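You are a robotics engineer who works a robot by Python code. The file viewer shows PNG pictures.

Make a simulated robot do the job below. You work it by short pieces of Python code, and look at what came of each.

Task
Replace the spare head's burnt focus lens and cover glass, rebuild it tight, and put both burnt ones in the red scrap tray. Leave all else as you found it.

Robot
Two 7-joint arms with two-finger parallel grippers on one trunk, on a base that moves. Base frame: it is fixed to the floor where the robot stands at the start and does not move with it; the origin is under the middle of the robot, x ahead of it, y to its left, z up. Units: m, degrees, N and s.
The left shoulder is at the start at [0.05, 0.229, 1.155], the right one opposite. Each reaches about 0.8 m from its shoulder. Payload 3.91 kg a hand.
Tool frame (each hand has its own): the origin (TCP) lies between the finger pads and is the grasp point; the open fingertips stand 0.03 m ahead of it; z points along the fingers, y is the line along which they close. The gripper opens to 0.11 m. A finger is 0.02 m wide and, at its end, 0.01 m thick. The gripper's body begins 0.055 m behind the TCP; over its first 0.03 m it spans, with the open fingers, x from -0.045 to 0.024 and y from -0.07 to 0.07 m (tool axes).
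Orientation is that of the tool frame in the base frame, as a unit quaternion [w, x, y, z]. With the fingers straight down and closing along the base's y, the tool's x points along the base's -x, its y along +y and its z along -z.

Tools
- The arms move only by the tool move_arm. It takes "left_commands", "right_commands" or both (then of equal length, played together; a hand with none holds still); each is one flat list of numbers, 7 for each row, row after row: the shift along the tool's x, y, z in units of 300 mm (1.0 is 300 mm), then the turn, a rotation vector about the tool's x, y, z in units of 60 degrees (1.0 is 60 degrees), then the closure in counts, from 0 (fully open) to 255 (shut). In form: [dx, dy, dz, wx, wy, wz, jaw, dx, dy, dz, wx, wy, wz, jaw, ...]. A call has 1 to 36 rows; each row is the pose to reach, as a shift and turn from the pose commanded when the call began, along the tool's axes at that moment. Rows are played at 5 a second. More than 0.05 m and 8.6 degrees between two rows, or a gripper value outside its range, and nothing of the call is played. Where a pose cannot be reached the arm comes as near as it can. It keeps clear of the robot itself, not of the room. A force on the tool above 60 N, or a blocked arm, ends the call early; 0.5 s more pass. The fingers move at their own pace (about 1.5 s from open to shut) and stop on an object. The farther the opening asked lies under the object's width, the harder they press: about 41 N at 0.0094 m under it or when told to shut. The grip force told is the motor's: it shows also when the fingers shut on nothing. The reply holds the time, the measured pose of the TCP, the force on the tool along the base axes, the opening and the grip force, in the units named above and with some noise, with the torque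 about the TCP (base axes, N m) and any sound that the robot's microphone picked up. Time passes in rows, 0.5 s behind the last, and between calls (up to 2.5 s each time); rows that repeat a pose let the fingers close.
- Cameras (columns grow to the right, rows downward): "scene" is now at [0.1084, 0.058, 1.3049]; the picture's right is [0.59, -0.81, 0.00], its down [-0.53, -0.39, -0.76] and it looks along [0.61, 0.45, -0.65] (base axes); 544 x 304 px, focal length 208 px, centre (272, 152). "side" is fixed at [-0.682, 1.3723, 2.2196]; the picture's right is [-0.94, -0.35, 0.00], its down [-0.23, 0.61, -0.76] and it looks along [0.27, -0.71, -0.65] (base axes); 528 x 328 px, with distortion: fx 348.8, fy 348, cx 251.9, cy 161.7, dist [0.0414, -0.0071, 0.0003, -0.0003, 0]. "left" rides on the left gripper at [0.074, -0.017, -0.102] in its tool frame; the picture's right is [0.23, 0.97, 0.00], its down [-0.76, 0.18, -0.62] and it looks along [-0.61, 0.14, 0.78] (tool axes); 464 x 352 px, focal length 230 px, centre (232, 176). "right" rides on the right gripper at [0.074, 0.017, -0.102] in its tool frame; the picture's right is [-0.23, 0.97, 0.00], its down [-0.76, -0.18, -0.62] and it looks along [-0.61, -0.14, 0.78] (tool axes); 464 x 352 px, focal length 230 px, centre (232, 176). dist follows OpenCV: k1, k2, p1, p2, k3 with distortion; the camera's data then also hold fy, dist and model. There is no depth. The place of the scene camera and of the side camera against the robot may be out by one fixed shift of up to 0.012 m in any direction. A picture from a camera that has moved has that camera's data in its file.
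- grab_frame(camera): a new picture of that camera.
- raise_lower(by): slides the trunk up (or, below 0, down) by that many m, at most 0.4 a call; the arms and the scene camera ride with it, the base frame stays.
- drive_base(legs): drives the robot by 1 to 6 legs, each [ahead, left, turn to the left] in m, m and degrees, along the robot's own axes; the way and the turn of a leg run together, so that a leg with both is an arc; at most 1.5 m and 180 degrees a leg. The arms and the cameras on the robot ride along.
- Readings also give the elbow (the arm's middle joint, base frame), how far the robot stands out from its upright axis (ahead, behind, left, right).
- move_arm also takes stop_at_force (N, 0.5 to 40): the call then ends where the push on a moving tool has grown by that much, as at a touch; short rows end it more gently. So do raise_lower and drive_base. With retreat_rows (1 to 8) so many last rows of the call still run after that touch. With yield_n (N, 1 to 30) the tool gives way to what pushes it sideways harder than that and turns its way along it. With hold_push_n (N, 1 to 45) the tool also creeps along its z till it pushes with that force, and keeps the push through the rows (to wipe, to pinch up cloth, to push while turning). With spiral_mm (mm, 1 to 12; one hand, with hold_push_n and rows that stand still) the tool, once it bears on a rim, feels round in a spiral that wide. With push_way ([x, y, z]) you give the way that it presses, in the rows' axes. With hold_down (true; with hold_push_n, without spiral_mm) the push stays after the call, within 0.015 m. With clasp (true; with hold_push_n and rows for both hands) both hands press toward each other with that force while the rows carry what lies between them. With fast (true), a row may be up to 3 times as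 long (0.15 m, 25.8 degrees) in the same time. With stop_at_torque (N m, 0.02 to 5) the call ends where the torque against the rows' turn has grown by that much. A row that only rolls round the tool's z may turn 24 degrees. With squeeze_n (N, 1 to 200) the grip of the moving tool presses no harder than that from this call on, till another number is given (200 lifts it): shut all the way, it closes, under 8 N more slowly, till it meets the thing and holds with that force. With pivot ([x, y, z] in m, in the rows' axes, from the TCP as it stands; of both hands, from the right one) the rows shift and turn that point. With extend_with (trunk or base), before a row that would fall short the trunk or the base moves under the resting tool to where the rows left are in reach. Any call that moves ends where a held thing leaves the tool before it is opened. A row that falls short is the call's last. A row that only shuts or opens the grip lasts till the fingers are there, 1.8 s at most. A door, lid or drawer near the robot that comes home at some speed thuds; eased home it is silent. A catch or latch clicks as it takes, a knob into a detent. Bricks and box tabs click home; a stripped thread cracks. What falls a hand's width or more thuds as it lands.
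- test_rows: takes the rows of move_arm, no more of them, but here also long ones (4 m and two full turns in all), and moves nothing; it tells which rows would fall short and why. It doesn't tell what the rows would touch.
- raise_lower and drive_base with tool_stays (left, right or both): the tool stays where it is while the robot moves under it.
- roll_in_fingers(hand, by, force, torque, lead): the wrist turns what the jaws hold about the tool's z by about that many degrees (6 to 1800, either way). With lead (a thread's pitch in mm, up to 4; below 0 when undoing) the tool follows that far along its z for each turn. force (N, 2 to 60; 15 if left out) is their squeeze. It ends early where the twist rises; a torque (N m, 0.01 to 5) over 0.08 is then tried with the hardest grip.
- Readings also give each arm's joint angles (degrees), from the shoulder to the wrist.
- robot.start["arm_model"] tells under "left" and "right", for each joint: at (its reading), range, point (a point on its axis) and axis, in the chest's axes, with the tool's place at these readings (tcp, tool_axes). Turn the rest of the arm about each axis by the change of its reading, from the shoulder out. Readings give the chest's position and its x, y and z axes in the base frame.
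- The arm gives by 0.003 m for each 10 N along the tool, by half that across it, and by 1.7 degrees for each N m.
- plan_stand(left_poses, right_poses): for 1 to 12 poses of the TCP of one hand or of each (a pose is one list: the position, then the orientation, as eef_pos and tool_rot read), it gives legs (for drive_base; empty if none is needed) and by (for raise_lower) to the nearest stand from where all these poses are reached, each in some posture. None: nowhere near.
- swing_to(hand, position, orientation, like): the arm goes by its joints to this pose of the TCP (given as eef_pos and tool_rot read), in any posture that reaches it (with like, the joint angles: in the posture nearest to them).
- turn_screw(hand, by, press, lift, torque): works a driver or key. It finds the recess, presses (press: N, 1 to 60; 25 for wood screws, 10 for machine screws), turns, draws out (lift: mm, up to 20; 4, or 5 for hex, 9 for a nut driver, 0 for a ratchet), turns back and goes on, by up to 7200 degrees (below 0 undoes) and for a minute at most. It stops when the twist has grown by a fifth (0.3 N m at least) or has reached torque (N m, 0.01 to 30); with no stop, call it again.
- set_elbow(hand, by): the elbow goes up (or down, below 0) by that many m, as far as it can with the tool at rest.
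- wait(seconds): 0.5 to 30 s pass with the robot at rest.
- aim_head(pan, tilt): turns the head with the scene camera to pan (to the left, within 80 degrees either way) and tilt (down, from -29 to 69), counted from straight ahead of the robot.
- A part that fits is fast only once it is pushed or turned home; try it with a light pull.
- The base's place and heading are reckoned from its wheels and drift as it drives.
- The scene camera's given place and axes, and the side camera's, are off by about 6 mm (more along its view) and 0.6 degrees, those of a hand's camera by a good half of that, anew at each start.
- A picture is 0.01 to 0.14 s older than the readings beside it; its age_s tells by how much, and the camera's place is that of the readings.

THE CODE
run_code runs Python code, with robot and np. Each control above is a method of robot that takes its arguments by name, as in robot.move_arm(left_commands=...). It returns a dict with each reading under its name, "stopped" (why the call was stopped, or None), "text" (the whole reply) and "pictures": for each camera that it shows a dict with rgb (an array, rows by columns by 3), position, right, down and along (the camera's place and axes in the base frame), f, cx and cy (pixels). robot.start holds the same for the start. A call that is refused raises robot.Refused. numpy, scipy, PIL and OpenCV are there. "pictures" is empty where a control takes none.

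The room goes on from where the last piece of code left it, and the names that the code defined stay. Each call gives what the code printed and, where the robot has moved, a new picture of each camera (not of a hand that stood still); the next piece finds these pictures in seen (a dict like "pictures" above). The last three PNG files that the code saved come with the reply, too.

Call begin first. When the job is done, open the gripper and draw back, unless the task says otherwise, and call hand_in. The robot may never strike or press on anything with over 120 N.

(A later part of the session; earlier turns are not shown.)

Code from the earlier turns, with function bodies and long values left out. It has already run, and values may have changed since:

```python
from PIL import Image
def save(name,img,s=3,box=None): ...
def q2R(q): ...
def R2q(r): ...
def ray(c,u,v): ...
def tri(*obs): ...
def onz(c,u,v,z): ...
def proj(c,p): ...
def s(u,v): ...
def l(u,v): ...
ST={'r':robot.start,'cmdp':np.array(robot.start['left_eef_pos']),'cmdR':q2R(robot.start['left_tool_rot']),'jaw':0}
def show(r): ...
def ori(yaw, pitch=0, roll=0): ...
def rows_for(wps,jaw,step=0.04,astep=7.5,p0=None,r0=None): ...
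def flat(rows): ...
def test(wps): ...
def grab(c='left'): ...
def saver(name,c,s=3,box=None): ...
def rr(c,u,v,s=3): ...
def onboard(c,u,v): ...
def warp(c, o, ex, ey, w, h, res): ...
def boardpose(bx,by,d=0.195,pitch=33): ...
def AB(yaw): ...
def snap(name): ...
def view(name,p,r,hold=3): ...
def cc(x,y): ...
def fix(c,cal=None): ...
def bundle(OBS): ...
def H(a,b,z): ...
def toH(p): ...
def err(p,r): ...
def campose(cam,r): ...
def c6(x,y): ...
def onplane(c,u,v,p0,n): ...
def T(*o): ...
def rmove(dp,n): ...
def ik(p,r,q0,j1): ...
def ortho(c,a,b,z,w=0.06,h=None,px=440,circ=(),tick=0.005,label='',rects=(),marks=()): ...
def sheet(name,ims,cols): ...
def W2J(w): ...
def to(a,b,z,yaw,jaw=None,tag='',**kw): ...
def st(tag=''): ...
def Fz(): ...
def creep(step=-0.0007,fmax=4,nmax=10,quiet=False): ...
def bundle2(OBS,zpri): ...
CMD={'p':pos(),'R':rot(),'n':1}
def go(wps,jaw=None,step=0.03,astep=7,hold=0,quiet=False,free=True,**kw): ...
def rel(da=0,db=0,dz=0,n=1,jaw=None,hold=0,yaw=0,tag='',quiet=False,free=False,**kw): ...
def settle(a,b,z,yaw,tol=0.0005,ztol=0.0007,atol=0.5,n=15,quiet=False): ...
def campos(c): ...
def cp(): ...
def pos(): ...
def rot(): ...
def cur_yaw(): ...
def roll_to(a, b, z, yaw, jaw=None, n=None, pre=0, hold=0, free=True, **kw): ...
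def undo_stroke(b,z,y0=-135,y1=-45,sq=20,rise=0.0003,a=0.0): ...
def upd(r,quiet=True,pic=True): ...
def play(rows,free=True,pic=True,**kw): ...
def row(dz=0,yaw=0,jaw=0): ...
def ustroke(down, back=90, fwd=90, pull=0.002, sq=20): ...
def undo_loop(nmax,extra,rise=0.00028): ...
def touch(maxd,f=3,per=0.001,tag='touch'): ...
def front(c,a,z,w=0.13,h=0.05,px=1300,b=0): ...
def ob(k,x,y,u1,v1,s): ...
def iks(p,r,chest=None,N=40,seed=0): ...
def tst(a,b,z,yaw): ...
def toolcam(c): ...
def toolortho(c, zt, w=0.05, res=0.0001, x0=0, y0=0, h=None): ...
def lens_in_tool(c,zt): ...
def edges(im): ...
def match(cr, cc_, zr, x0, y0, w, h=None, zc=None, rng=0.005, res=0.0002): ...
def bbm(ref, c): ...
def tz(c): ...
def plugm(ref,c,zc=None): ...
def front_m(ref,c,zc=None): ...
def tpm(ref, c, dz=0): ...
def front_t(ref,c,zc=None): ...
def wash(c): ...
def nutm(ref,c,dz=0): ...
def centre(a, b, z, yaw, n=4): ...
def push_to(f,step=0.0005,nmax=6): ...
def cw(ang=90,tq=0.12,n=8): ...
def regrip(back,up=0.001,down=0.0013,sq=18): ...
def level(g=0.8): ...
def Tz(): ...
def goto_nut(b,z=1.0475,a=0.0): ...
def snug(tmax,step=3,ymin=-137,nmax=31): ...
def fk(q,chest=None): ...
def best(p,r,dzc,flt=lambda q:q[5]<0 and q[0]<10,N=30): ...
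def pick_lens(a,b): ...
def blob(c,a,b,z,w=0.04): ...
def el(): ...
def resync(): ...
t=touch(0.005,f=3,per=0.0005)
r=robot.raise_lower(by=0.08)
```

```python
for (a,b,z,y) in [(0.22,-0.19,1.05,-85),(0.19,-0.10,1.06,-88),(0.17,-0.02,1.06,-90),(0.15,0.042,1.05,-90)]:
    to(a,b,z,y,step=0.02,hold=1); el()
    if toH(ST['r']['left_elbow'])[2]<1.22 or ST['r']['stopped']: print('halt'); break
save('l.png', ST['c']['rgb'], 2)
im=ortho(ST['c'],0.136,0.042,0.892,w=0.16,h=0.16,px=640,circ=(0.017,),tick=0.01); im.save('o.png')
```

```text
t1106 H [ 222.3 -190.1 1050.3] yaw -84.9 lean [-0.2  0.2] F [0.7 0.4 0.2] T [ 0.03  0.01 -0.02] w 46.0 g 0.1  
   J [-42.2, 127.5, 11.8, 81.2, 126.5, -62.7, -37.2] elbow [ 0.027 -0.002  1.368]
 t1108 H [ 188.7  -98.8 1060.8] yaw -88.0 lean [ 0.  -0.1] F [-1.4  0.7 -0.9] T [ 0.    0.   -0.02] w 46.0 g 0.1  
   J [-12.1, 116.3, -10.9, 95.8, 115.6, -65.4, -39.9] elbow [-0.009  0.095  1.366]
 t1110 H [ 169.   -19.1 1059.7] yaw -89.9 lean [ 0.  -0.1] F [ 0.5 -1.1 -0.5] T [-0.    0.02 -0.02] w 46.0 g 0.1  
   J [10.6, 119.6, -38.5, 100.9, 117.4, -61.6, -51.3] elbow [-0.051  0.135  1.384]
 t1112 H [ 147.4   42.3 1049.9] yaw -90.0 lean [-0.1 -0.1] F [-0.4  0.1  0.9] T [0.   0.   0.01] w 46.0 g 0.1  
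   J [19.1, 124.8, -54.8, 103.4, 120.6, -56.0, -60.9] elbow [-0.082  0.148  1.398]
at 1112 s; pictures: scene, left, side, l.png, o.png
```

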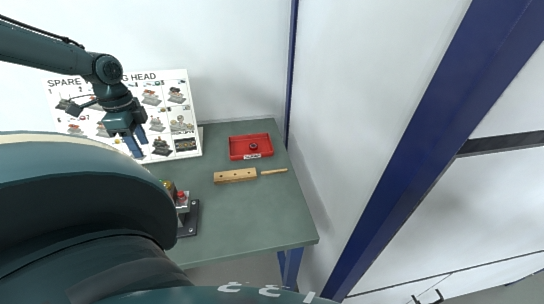

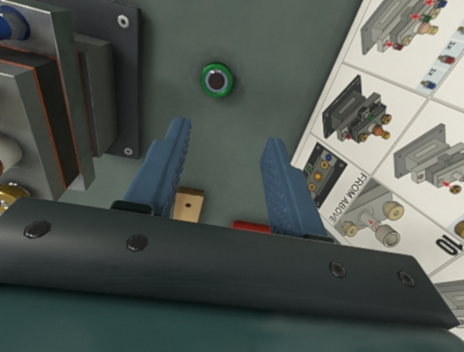

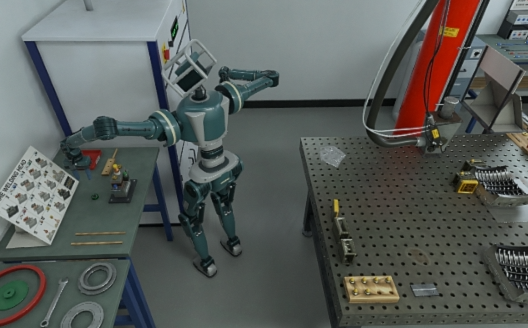

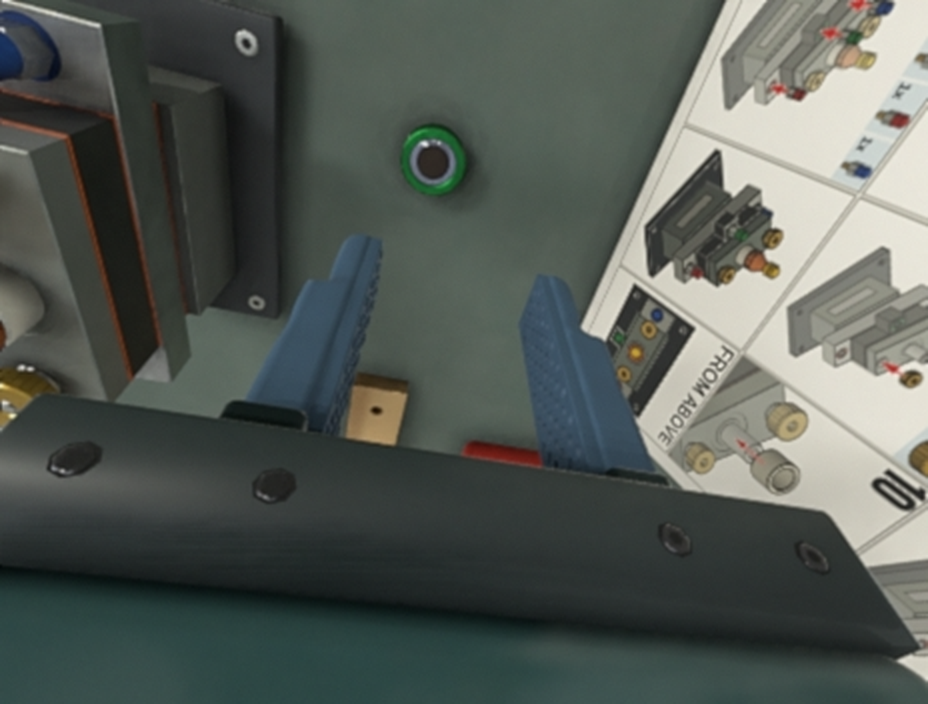

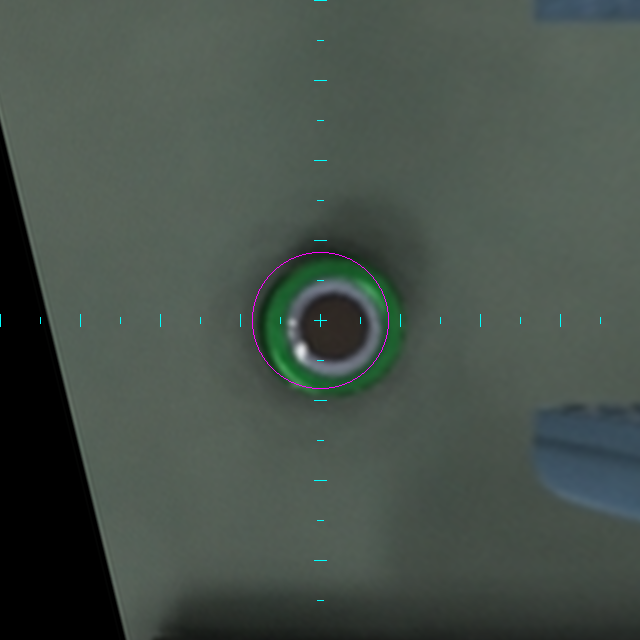

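```python
tst(0.135,0.040,0.915,-90)
to(0.135,0.040,1.0,-90,jaw=W2J(0.046),step=0.015,hold=1,stop_at_force=6); el()
assert not ST['r']['stopped']
to(0.135,0.040,0.945,-90,step=0.01,hold=1,stop_at_force=6); el()
e=lens_in_tool(ST['c'],0.022+pos()[2]-0.915);print(e)
save('l.png', ST['c']['rgb'], 2)
```

```text
every row is in reach
 t1114 H [ 133.2   38.9 1000.1] yaw -90.0 lean [ 0.  -0.1] F [-0.1  0.5  0.1] T [-0.01  0.03  0.03] w 46.0 g 0.1  
   J [17.1, 121.2, -58.9, 106.5, 115.5, -48.1, -56.6] elbow [-0.067  0.152  1.383]
 t1117 H [135.4  39.5 946.1] yaw -89.9 lean [0.1 0.3] F [-0.4 -0.6 -0.5] T [ 0.01  0.02 -0.02] w 46.0 g 0.1  
   J [13.3, 113.9, -60.1, 103.4, 109.4, -43.2, -53.0] elbow [-0.042  0.148  1.35 ]
[-1.65  0.22 23.41]
at 1117 s; pictures: scene, left, side, l.png
```

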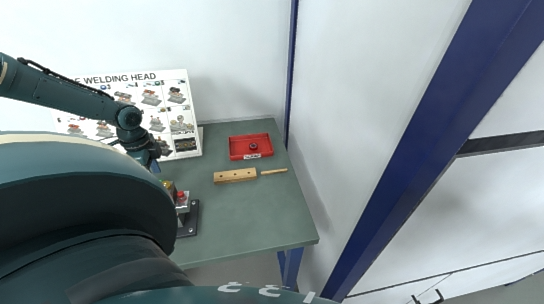

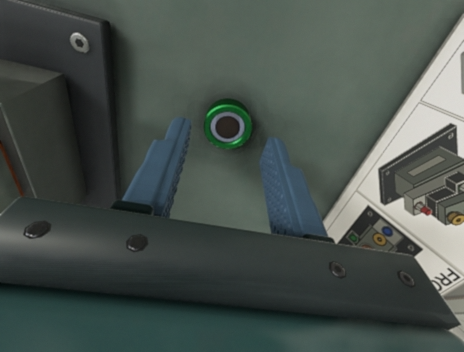

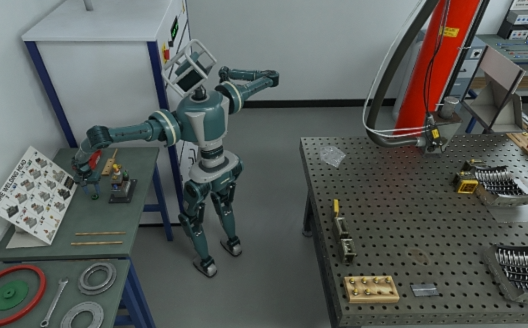

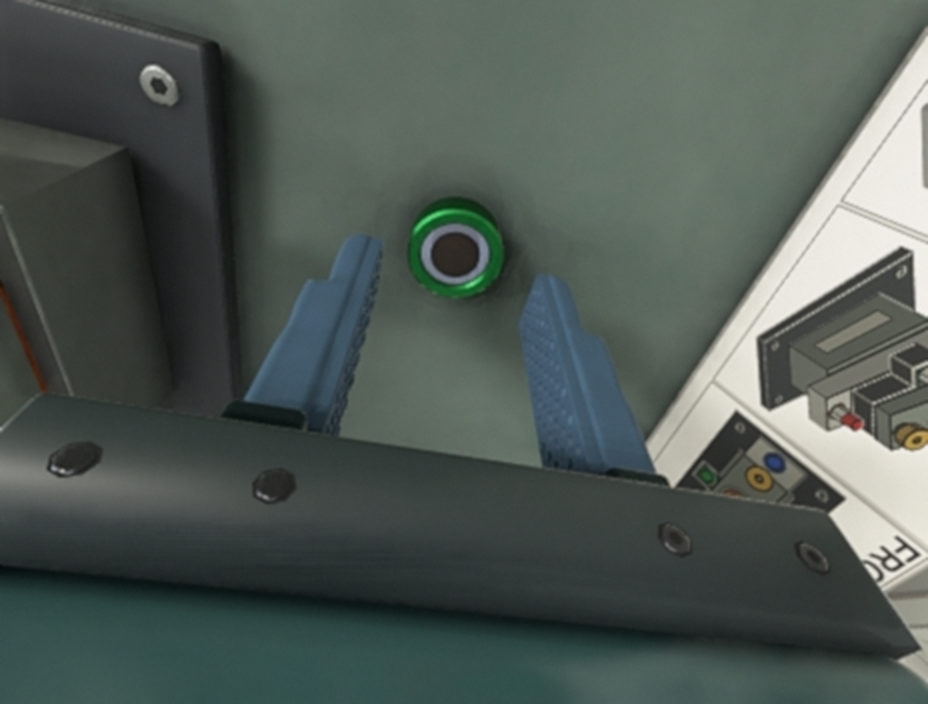

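```python
rel(da=e[1]/1000,db=e[0]/1000,dz=-0.01,n=3,hold=1);print(lens_in_tool(ST['c'],0.022+pos()[2]-0.915))
r=rel(dz=0.915-toH(CMD['p'])[2],n=6,hold=1,stop_at_force=3);print(lens_in_tool(ST['c'],0.022))
assert not r['stopped']
rel(jaw=255,hold=2,squeeze_n=14,tag='grip')
rel(dz=0.03,n=4,free=True);print(lens_in_tool(ST['c'],0.022)); el()
save('l.png', ST['c']['rgb'], 2)
```

```text
t1118 H [135.1  37.7 936.7] yaw -89.9 lean [0.1 0.3] F [ 0.1  0.3 -0.7] T [ 0.03 -0.01 -0.01] w 46.0 g 0.1  
[-0.11  0.37 23.51]
 t1119 H [134.4  37.2 914.5] yaw -89.9 lean [0.  0.2] F [ 0.  -0.2  0. ] T [-0.02  0.04  0.  ] w 46.0 g 0.0  
[-0.    0.48 23.49]
grip t1121 H [134.3  37.2 914.6] yaw -89.9 lean [0.  0.3] F [ 0.1 -0.5  0.6] T [ 0.03 -0.    0.  ] w 33.0 g 12.3  
 t1122 H [134.8  38.2 944.1] yaw -89.9 lean [0.1 0.2] F [-0.3  0.3 -1. ] T [-0.01 -0.01 -0.03] w 33.0 g 12.3  
[-0.02  0.03 23.68]
   J [11.8, 114.2, -59.1, 103.6, 109.9, -42.5, -53.0] elbow [-0.045  0.147  1.348]
at 1122 s; pictures: scene, left, side, l.png
```

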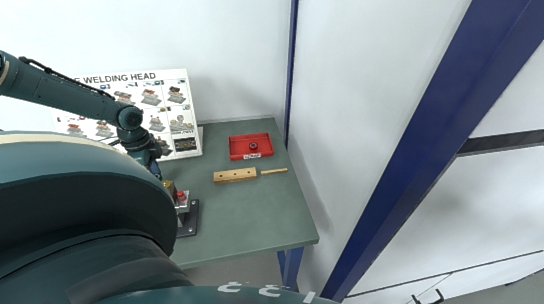

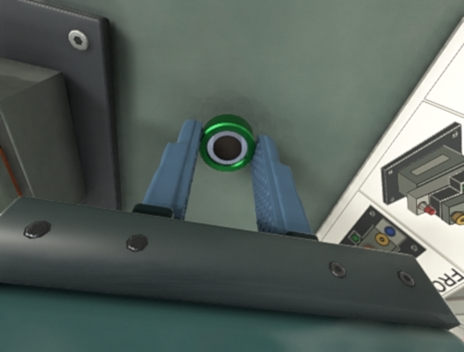

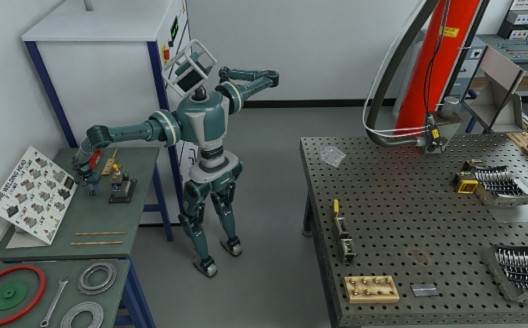

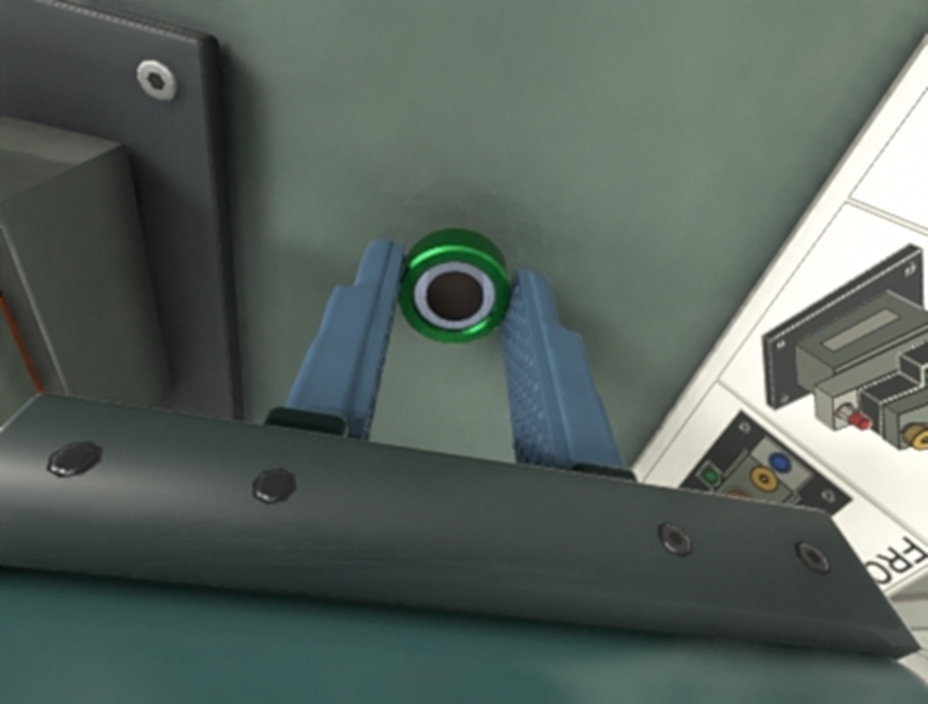

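```python
for (a,b,z,y) in [(0.145,0.04,1.05,-90),(0.17,-0.02,1.06,-90),(0.19,-0.10,1.06,-88),(0.22,-0.19,1.05,-85),(0.264,-0.228,1.04,-85)]:
    to(a,b,z,y,step=0.018,hold=1); el()
    if toH(ST['r']['left_elbow'])[2]<1.25 or ST['r']['stopped']: print('halt'); break
print(lens_in_tool(ST['c'],0.022))
save('l.png', ST['c']['rgb'], 2)
```

```text
t1124 H [ 143.9   39.9 1051.8] yaw -89.8 lean [0.1 0.2] F [ 0.4 -0.1 -1.7] T [-0.   -0.03  0.02] w 33.0 g 11.9  
   J [19.1, 125.7, -54.7, 104.7, 120.4, -55.7, -60.1] elbow [-0.085  0.151  1.4  ]
 t1126 H [ 168.4  -17.8 1061.1] yaw -89.9 lean [-0.1 -0.1] F [-0.2  1.2  0.2] T [-0.03 -0.01  0.04] w 33.0 g 11.6  
   J [10.1, 120.0, -38.2, 100.7, 118.0, -61.7, -51.8] elbow [-0.051  0.134  1.386]
 t1127 H [ 190.2 -101.9 1060.1] yaw -88.2 lean [ 0.2 -0.1] F [-0.9 -0.5 -0.5] T [-0.    0.02 -0.01] w 33.0 g 12.2  
   J [-13.0, 115.5, -9.2, 95.4, 114.5, -66.2, -39.5] elbow [-0.011  0.097  1.362]
 t1129 H [ 220.4 -192.3 1048.1] yaw -85.5 lean [-0.2  0.3] F [ 0.2  0.1 -0.6] T [ 0.01 -0.01 -0.04] w 33.0 g 12.0  
   J [-43.3, 126.1, 14.6, 81.5, 124.0, -63.8, -36.1] elbow [0.03  0.004 1.362]
 t1130 H [ 264.8 -227.3 1039.4] yaw -84.8 lean [-0.  -0.3] F [0.2 0.  0.6] T [-0.02 -0.    0.04] w 33.0 g 12.3  
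   J [-58.5, 132.4, 23.6, 63.4, 130.9, -66.1, -43.0] elbow [ 0.048 -0.053  1.337]
[ 0.03  0.03 23.61]
at 1131 s; pictures: scene, left, side, l.png
```

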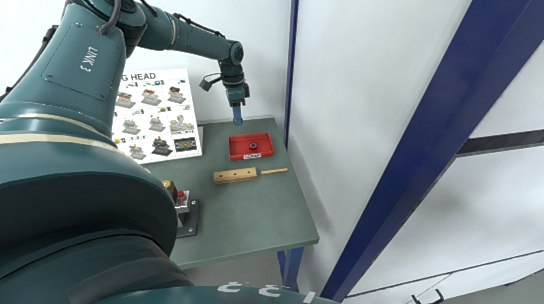

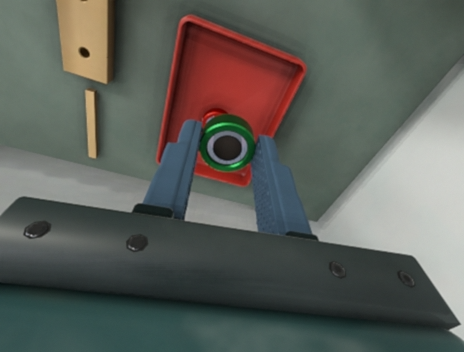

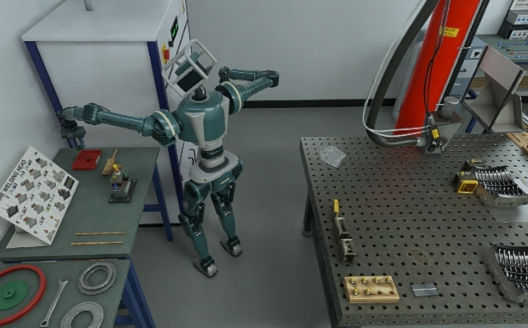

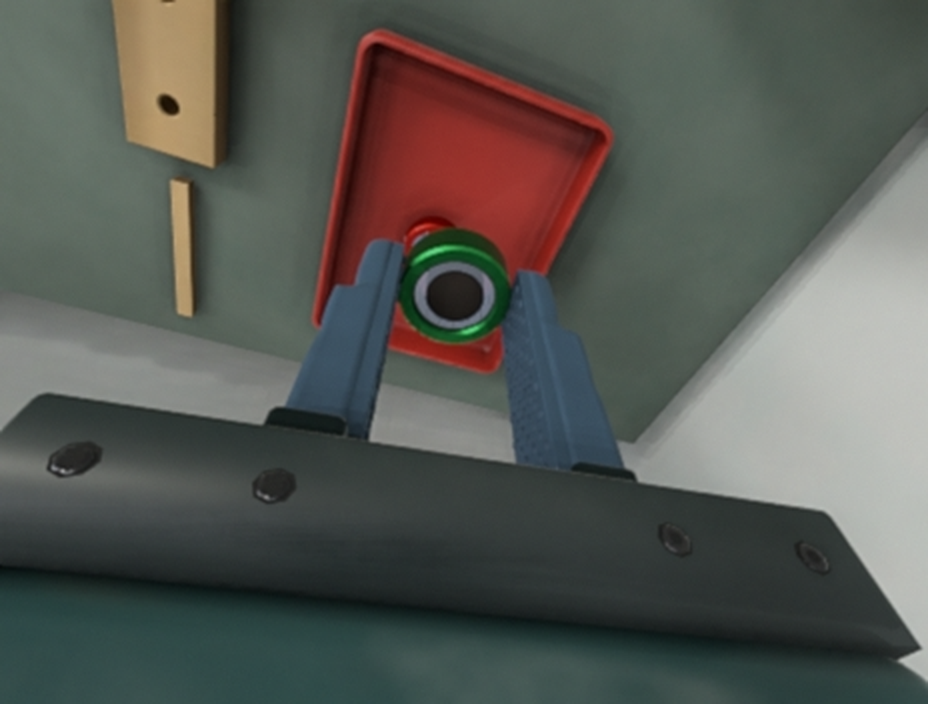

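```python
r=robot.raise_lower(by=-0.08, stop_at_force=8)
upd(r); resync(); st(); el(); print(r['stopped'])
assert not r['stopped']
tst(0.264,-0.229,0.913,-85)
to(0.264,-0.229,0.935,-85,step=0.008,hold=1,stop_at_force=4); el()
assert not ST['r']['stopped']
t=touch(0.023,f=3); el()
print(t, lens_in_tool(ST['c'],0.022))
save('l.png', ST['c']['rgb'], 2)
```

```text
t1136 H [ 264.8 -227.8  959.4] yaw -84.9 lean [-0.  -0.3] F [-0.1  0.6  0.3] T [-0.   -0.03  0.03] w 33.0 g 12.2  
   J [-57.9, 133.2, 21.8, 63.5, 132.5, -65.4, -43.6] elbow [ 0.045 -0.053  1.259]
None
every row is in reach
 t1137 H [ 261.8 -228.4  933.5] yaw -84.8 lean [0.1 0.3] F [ 0.   0.  -1.1] T [ 0.02 -0.03  0.02] w 33.0 g 11.9  
   J [-61.3, 133.4, 22.3, 63.6, 132.1, -62.5, -42.9] elbow [ 0.049 -0.059  1.248]
touch t1142 H [ 263.7 -228.6  918.4] yaw -85.0 lean [0.1 0.3] F [-0.6 -0.3  0.8] T [ 0.03  0.03 -0.03] w 33.0 g 11.5 stopped in row 19 (left hand): FORCE 
   J [-63.8, 133.5, 23.1, 62.6, 132.2, -61.3, -43.4] elbow [ 0.053 -0.059  1.241]
True [ 0.04  0.05 23.66]
at 1142 s; pictures: scene, right, left, side, l.png
```

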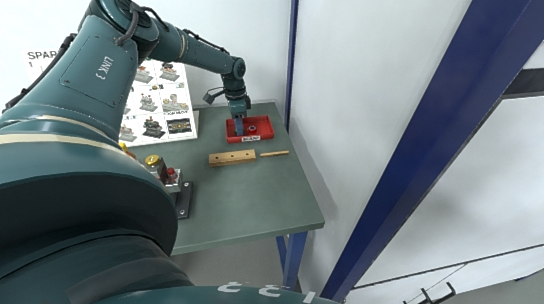

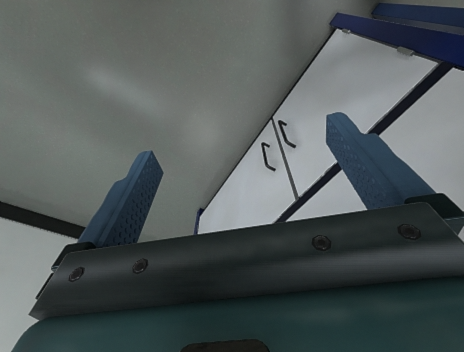

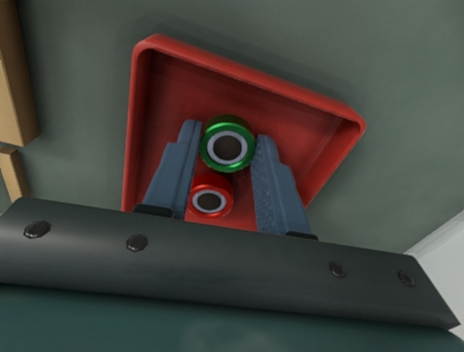

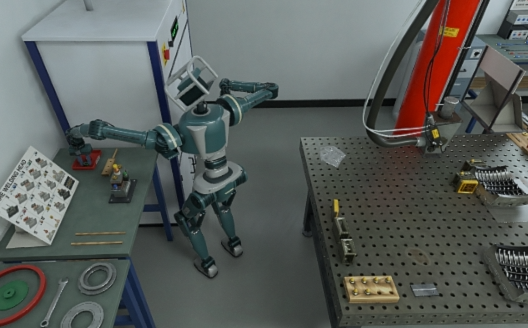

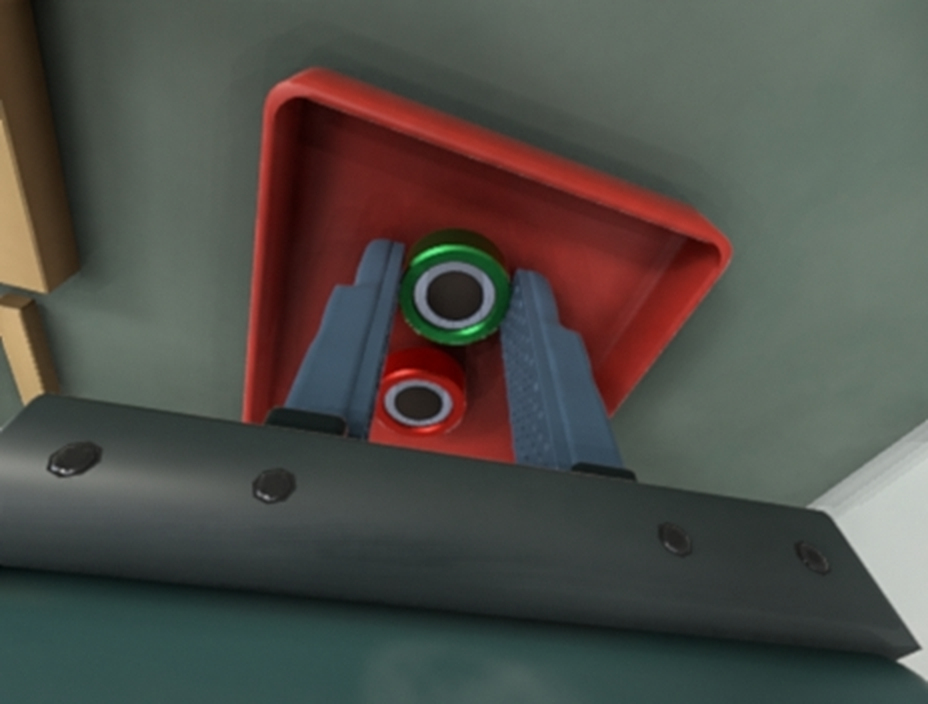

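```python
rel(jaw=W2J(0.046),hold=2,tag='open'); print(lens_in_tool(ST['c'],0.022))
rel(dz=0.045,n=6,free=True,tag='up'); el()
save('l.png', ST['c']['rgb'], 2)
r=robot.raise_lower(by=0.08)
upd(r); resync(); st(); el(); print(r['stopped'], r['chest position'])
save('l2.png', ST['c']['rgb'], 2)
```

```text
open t1143 H [ 262.7 -228.7  917.9] yaw -84.9 lean [0.  0.2] F [ 0.5  0.1 -0.4] T [ 0.04  0.02 -0.01] w 46.0 g 0.0  
[-0.15  0.54 23.5 ]
up t1144 H [ 262.  -227.1  965.1] yaw -84.8 lean [0.1 0.3] F [ 0.3  0.7 -0.4] T [-0.01  0.01 -0.03] w 46.0 g 0.1  
   J [-57.2, 132.9, 22.6, 64.0, 131.0, -66.6, -42.5] elbow [ 0.047 -0.053  1.262]
 t1146 H [ 262.8 -228.1 1044. ] yaw -84.9 lean [-0.   0.2] F [0.5 0.7 0.4] T [ 0.   -0.02  0.01] w 46.0 g 0.1  
   J [-57.3, 133.3, 22.0, 63.8, 131.7, -66.3, -42.9] elbow [ 0.045 -0.053  1.344]
None [0.0658, 0.0286, 1.2402]
at 1146 s; pictures: scene, right, left, side, l.png, l2.png
```

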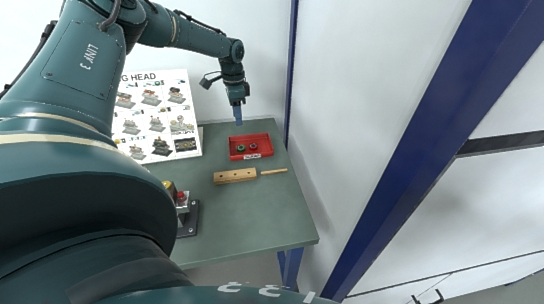

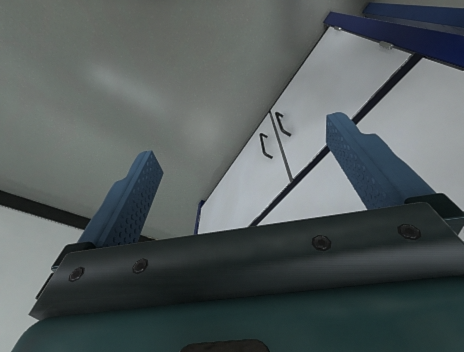

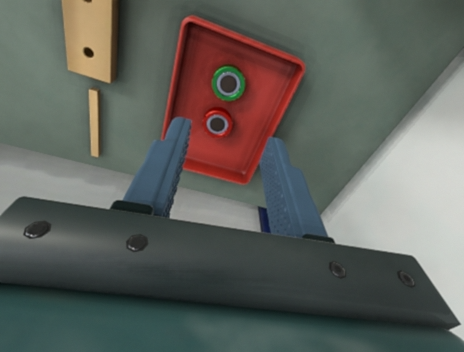

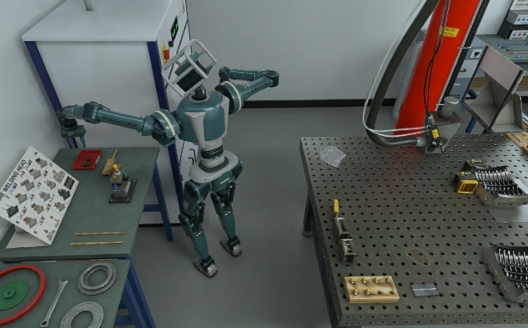

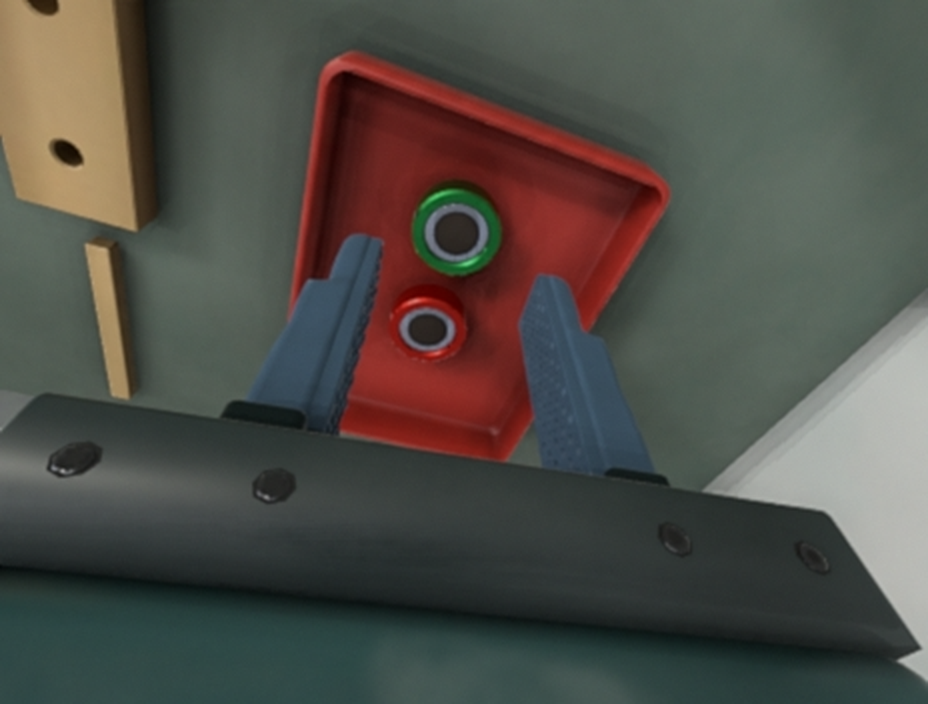

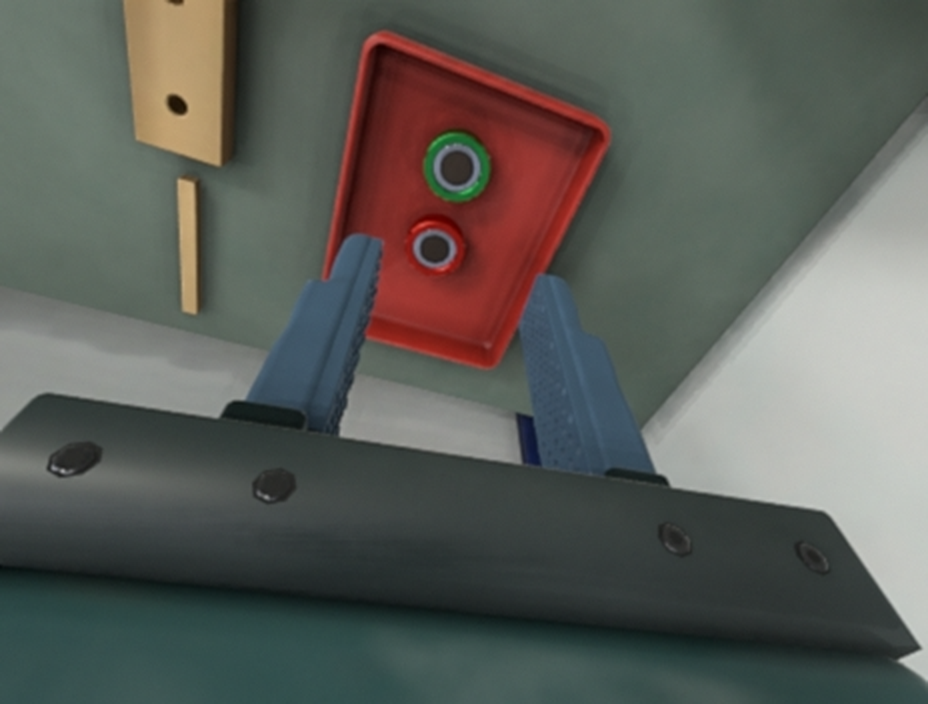

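```python
tst(0.17,-0.12,1.17,-85); tst(0.0,-0.02,1.18,-85)
to(0.18,-0.15,1.16,-85,step=0.02,hold=1); el()
assert not ST['r']['stopped'] and toH(pos())[2]>1.15
rel(jaw=0,hold=2,squeeze_n=200,tag='open')
to(0.10,-0.06,1.18,-85,step=0.02,hold=1); el()
save('l.png', ST['c']['rgb'], 2)
assert not ST['r']['stopped'] and toH(pos())[2]>1.17
to(0.0,-0.02,1.18,-85,step=0.02,hold=1); el()
save('l2.png', ST['c']['rgb'], 2)
```

```text
every row is in reach
every row is in reach
 t1148 H [ 178.2 -148.3 1161. ] yaw -84.9 lean [0.1 0.2] F [ 0.8  0.5 -0.6] T [ 0.01  0.03 -0.03] w 46.0 g 0.0  
   J [-13.3, 121.6, 4.9, 92.9, 120.5, -79.5, -32.1] elbow [-0.014  0.074  1.397]
open t1150 H [ 178.3 -149.  1160.9] yaw -84.8 lean [0.1 0.3] F [-0.7 -0.4  0.3] T [-0.02  0.06  0.05] w 109.9 g 0.1  
 t1152 H [ 100.8  -61.3 1180.8] yaw -84.9 lean [0.1 0.2] F [-0.5  0.  -1. ] T [ 0.01 -0.   -0.01] w 109.9 g 0.0  
   J [28.2, 123.6, -27.1, 112.3, 118.9, -84.1, -32.6] elbow [-0.094  0.166  1.394]
 t1153 H [  -1.6  -19.4 1179.5] yaw -84.9 lean [ 0.1 -0.2] F [ 0.8 -0.6 -0.4] T [-0.02  0.02 -0.01] w 109.9 g 0.1  
   J [54.1, 135.5, -43.3, 132.7, 121.2, -86.5, -30.8] elbow [-0.192  0.216  1.376]
at 1153 s; pictures: scene, left, side, l.png, l2.png
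```

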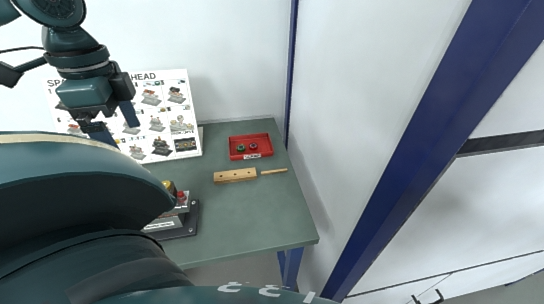

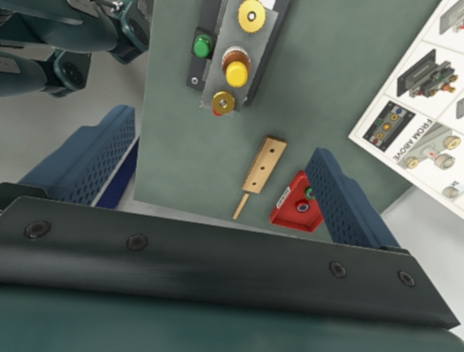

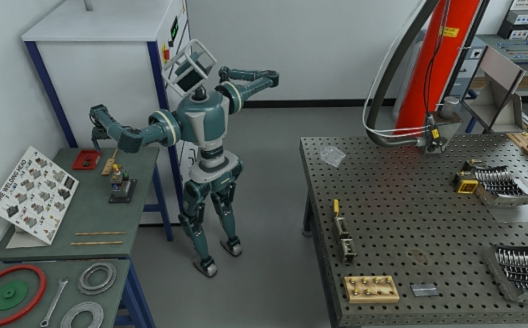

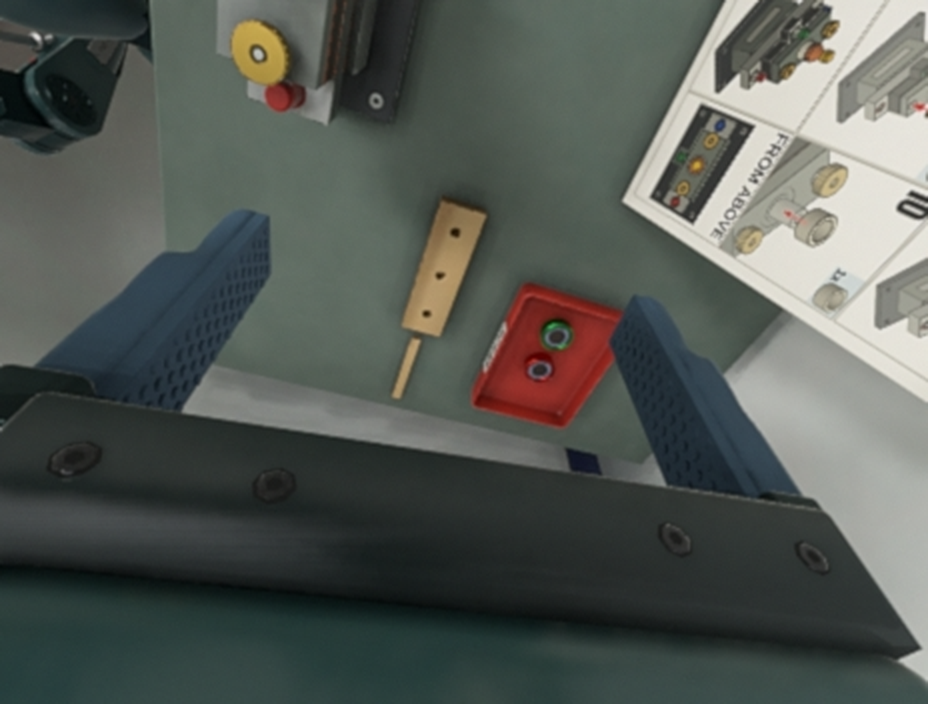

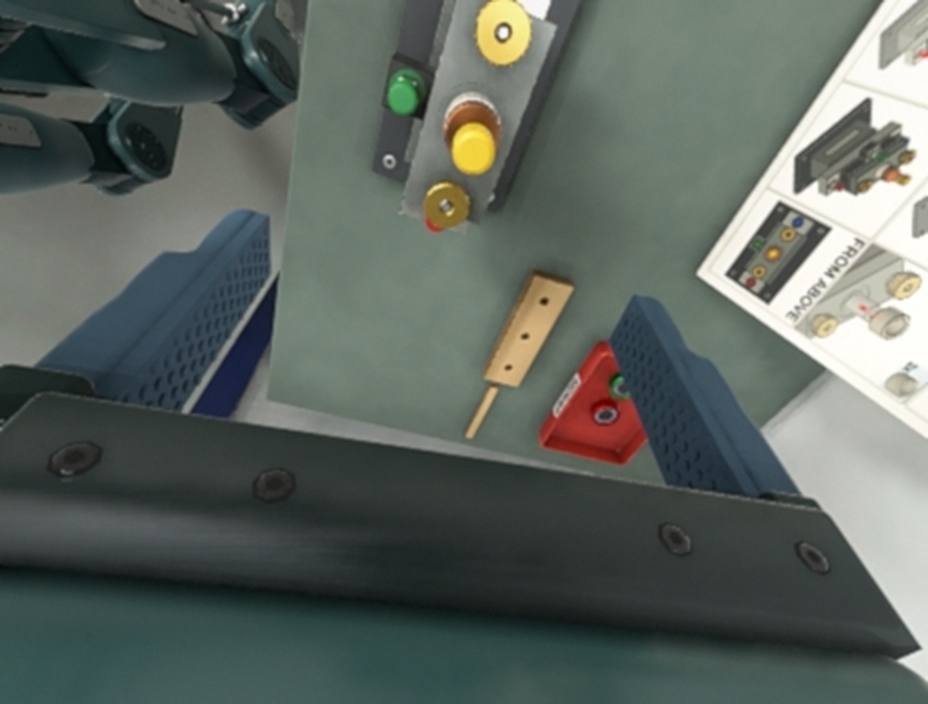

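```python
tst(0.0,0.08,1.19,-80); tst(-0.03,0.26,1.20,-50)
to(0.0,0.08,1.19,-80,step=0.02,hold=1); el()
save('l.png', ST['c']['rgb'], 2)
assert not ST['r']['stopped'] and toH(pos())[2]>1.17
to(-0.03,0.26,1.20,-50,step=0.02,hold=1); el()
save('l2.png', ST['c']['rgb'], 2)
c=grab('side'); s0=robot.start['pictures']['side']['rgb']
box=(0,130,180,280)
A=Image.fromarray(s0).crop(box).resize((720,600),Image.LANCZOS); B=Image.fromarray(c['rgb']).crop(box).resize((720,600),Image.LANCZOS)
im=Image.new('RGB',(1440,600)); im.paste(A,(0,0)); im.paste(B,(720,0)); im.save('cmp.png')
```

```text
every row is in reach
left hand would fall short: row 7, 8 (row 7: joint 2, 6 at its end (1 is at the shoulder); short by 0.035 m and 4.0 degrees; another posture of the arm reaches the last pose; with extend_with the robot looks for a place from which the rows are in reach)
 t1155 H [  -0.1   78.9 1192. ] yaw -80.4 lean [ 0.  -0.1] F [-0.7  0.3  0.9] T [-0.    0.02  0.01] w 109.9 g 0.0  
   J [69.9, 143.4, -56.1, 125.1, 115.7, -97.3, -44.6] elbow [-0.251  0.239  1.331]
 t1157 H [ -17.6  191.1 1196.8] yaw -61.3 lean [0.1 0.1] F [ 0.2 -0.1 -0.6] T [ 0.05 -0.    0.02] w 109.9 g 0.0  ['left hand out of reach, approached as far as the arm can: row 7 (row 7: joint 2, 6 at its end (1 is at the shoulder); short by 0.014 m and 2.0 degrees)']
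   J [88.2, 147.0, -61.3, 112.8, 102.9, -114.7, -44.7] elbow [-0.282  0.247  1.256]
at 1157 s; pictures: scene, left, side, l.png, l2.png, cmp.png
```

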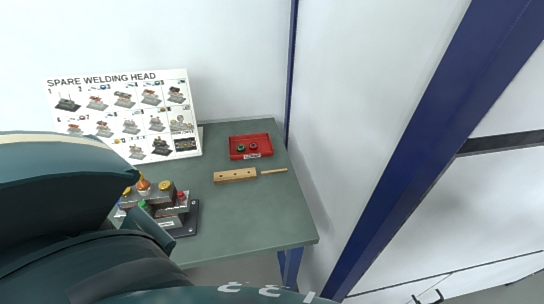

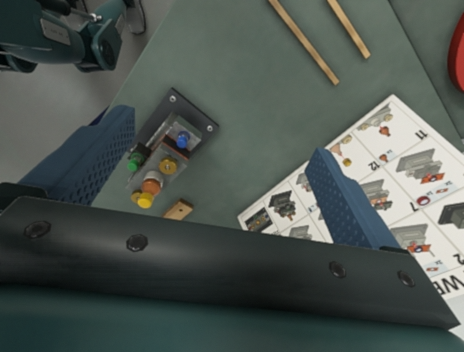

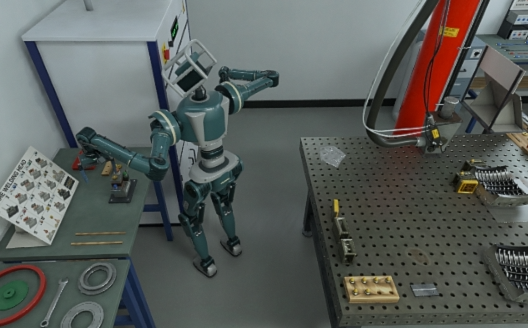

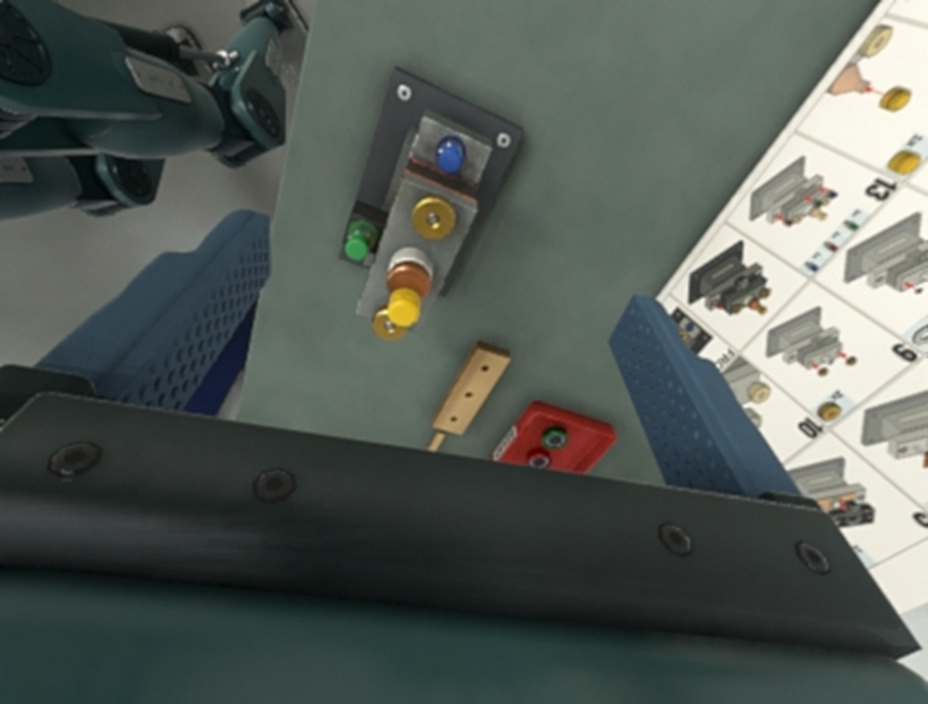

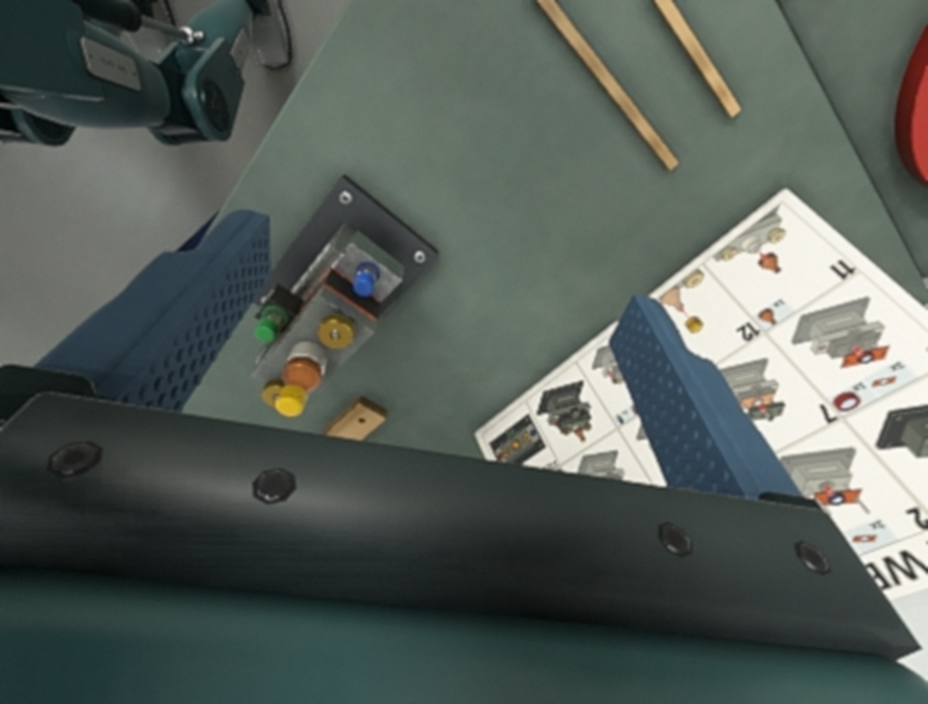

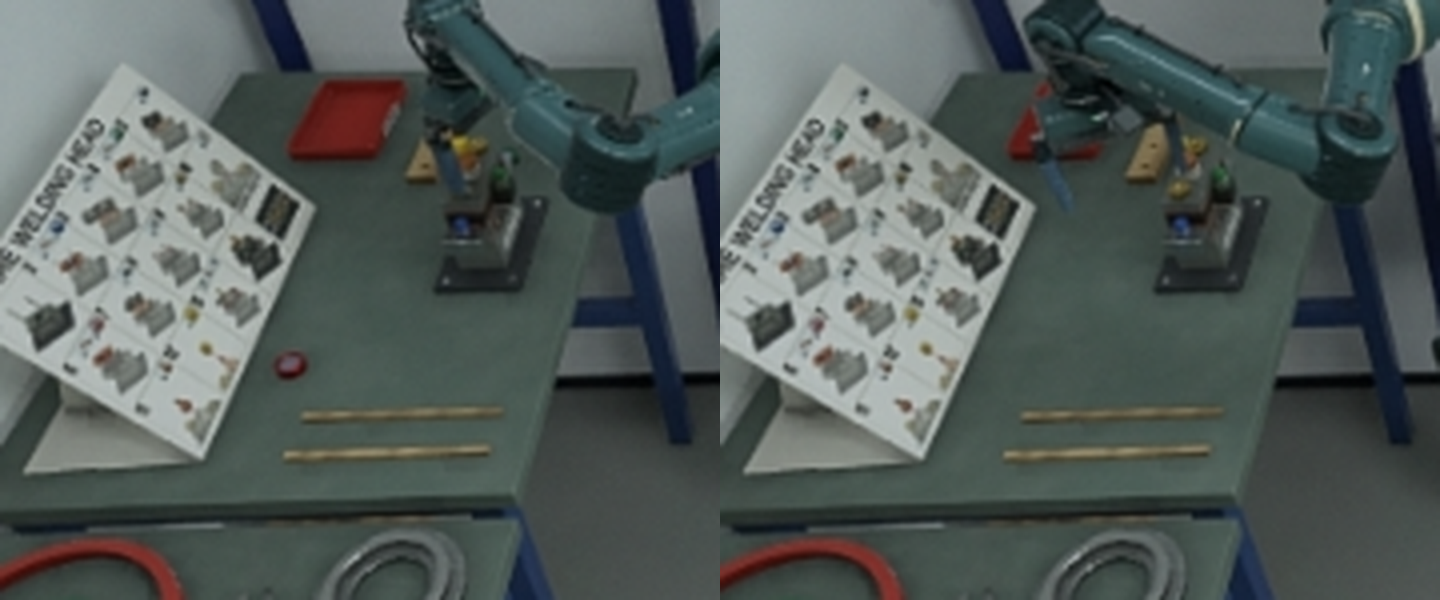

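Request:
hand_in()

```text
Handed in.
```

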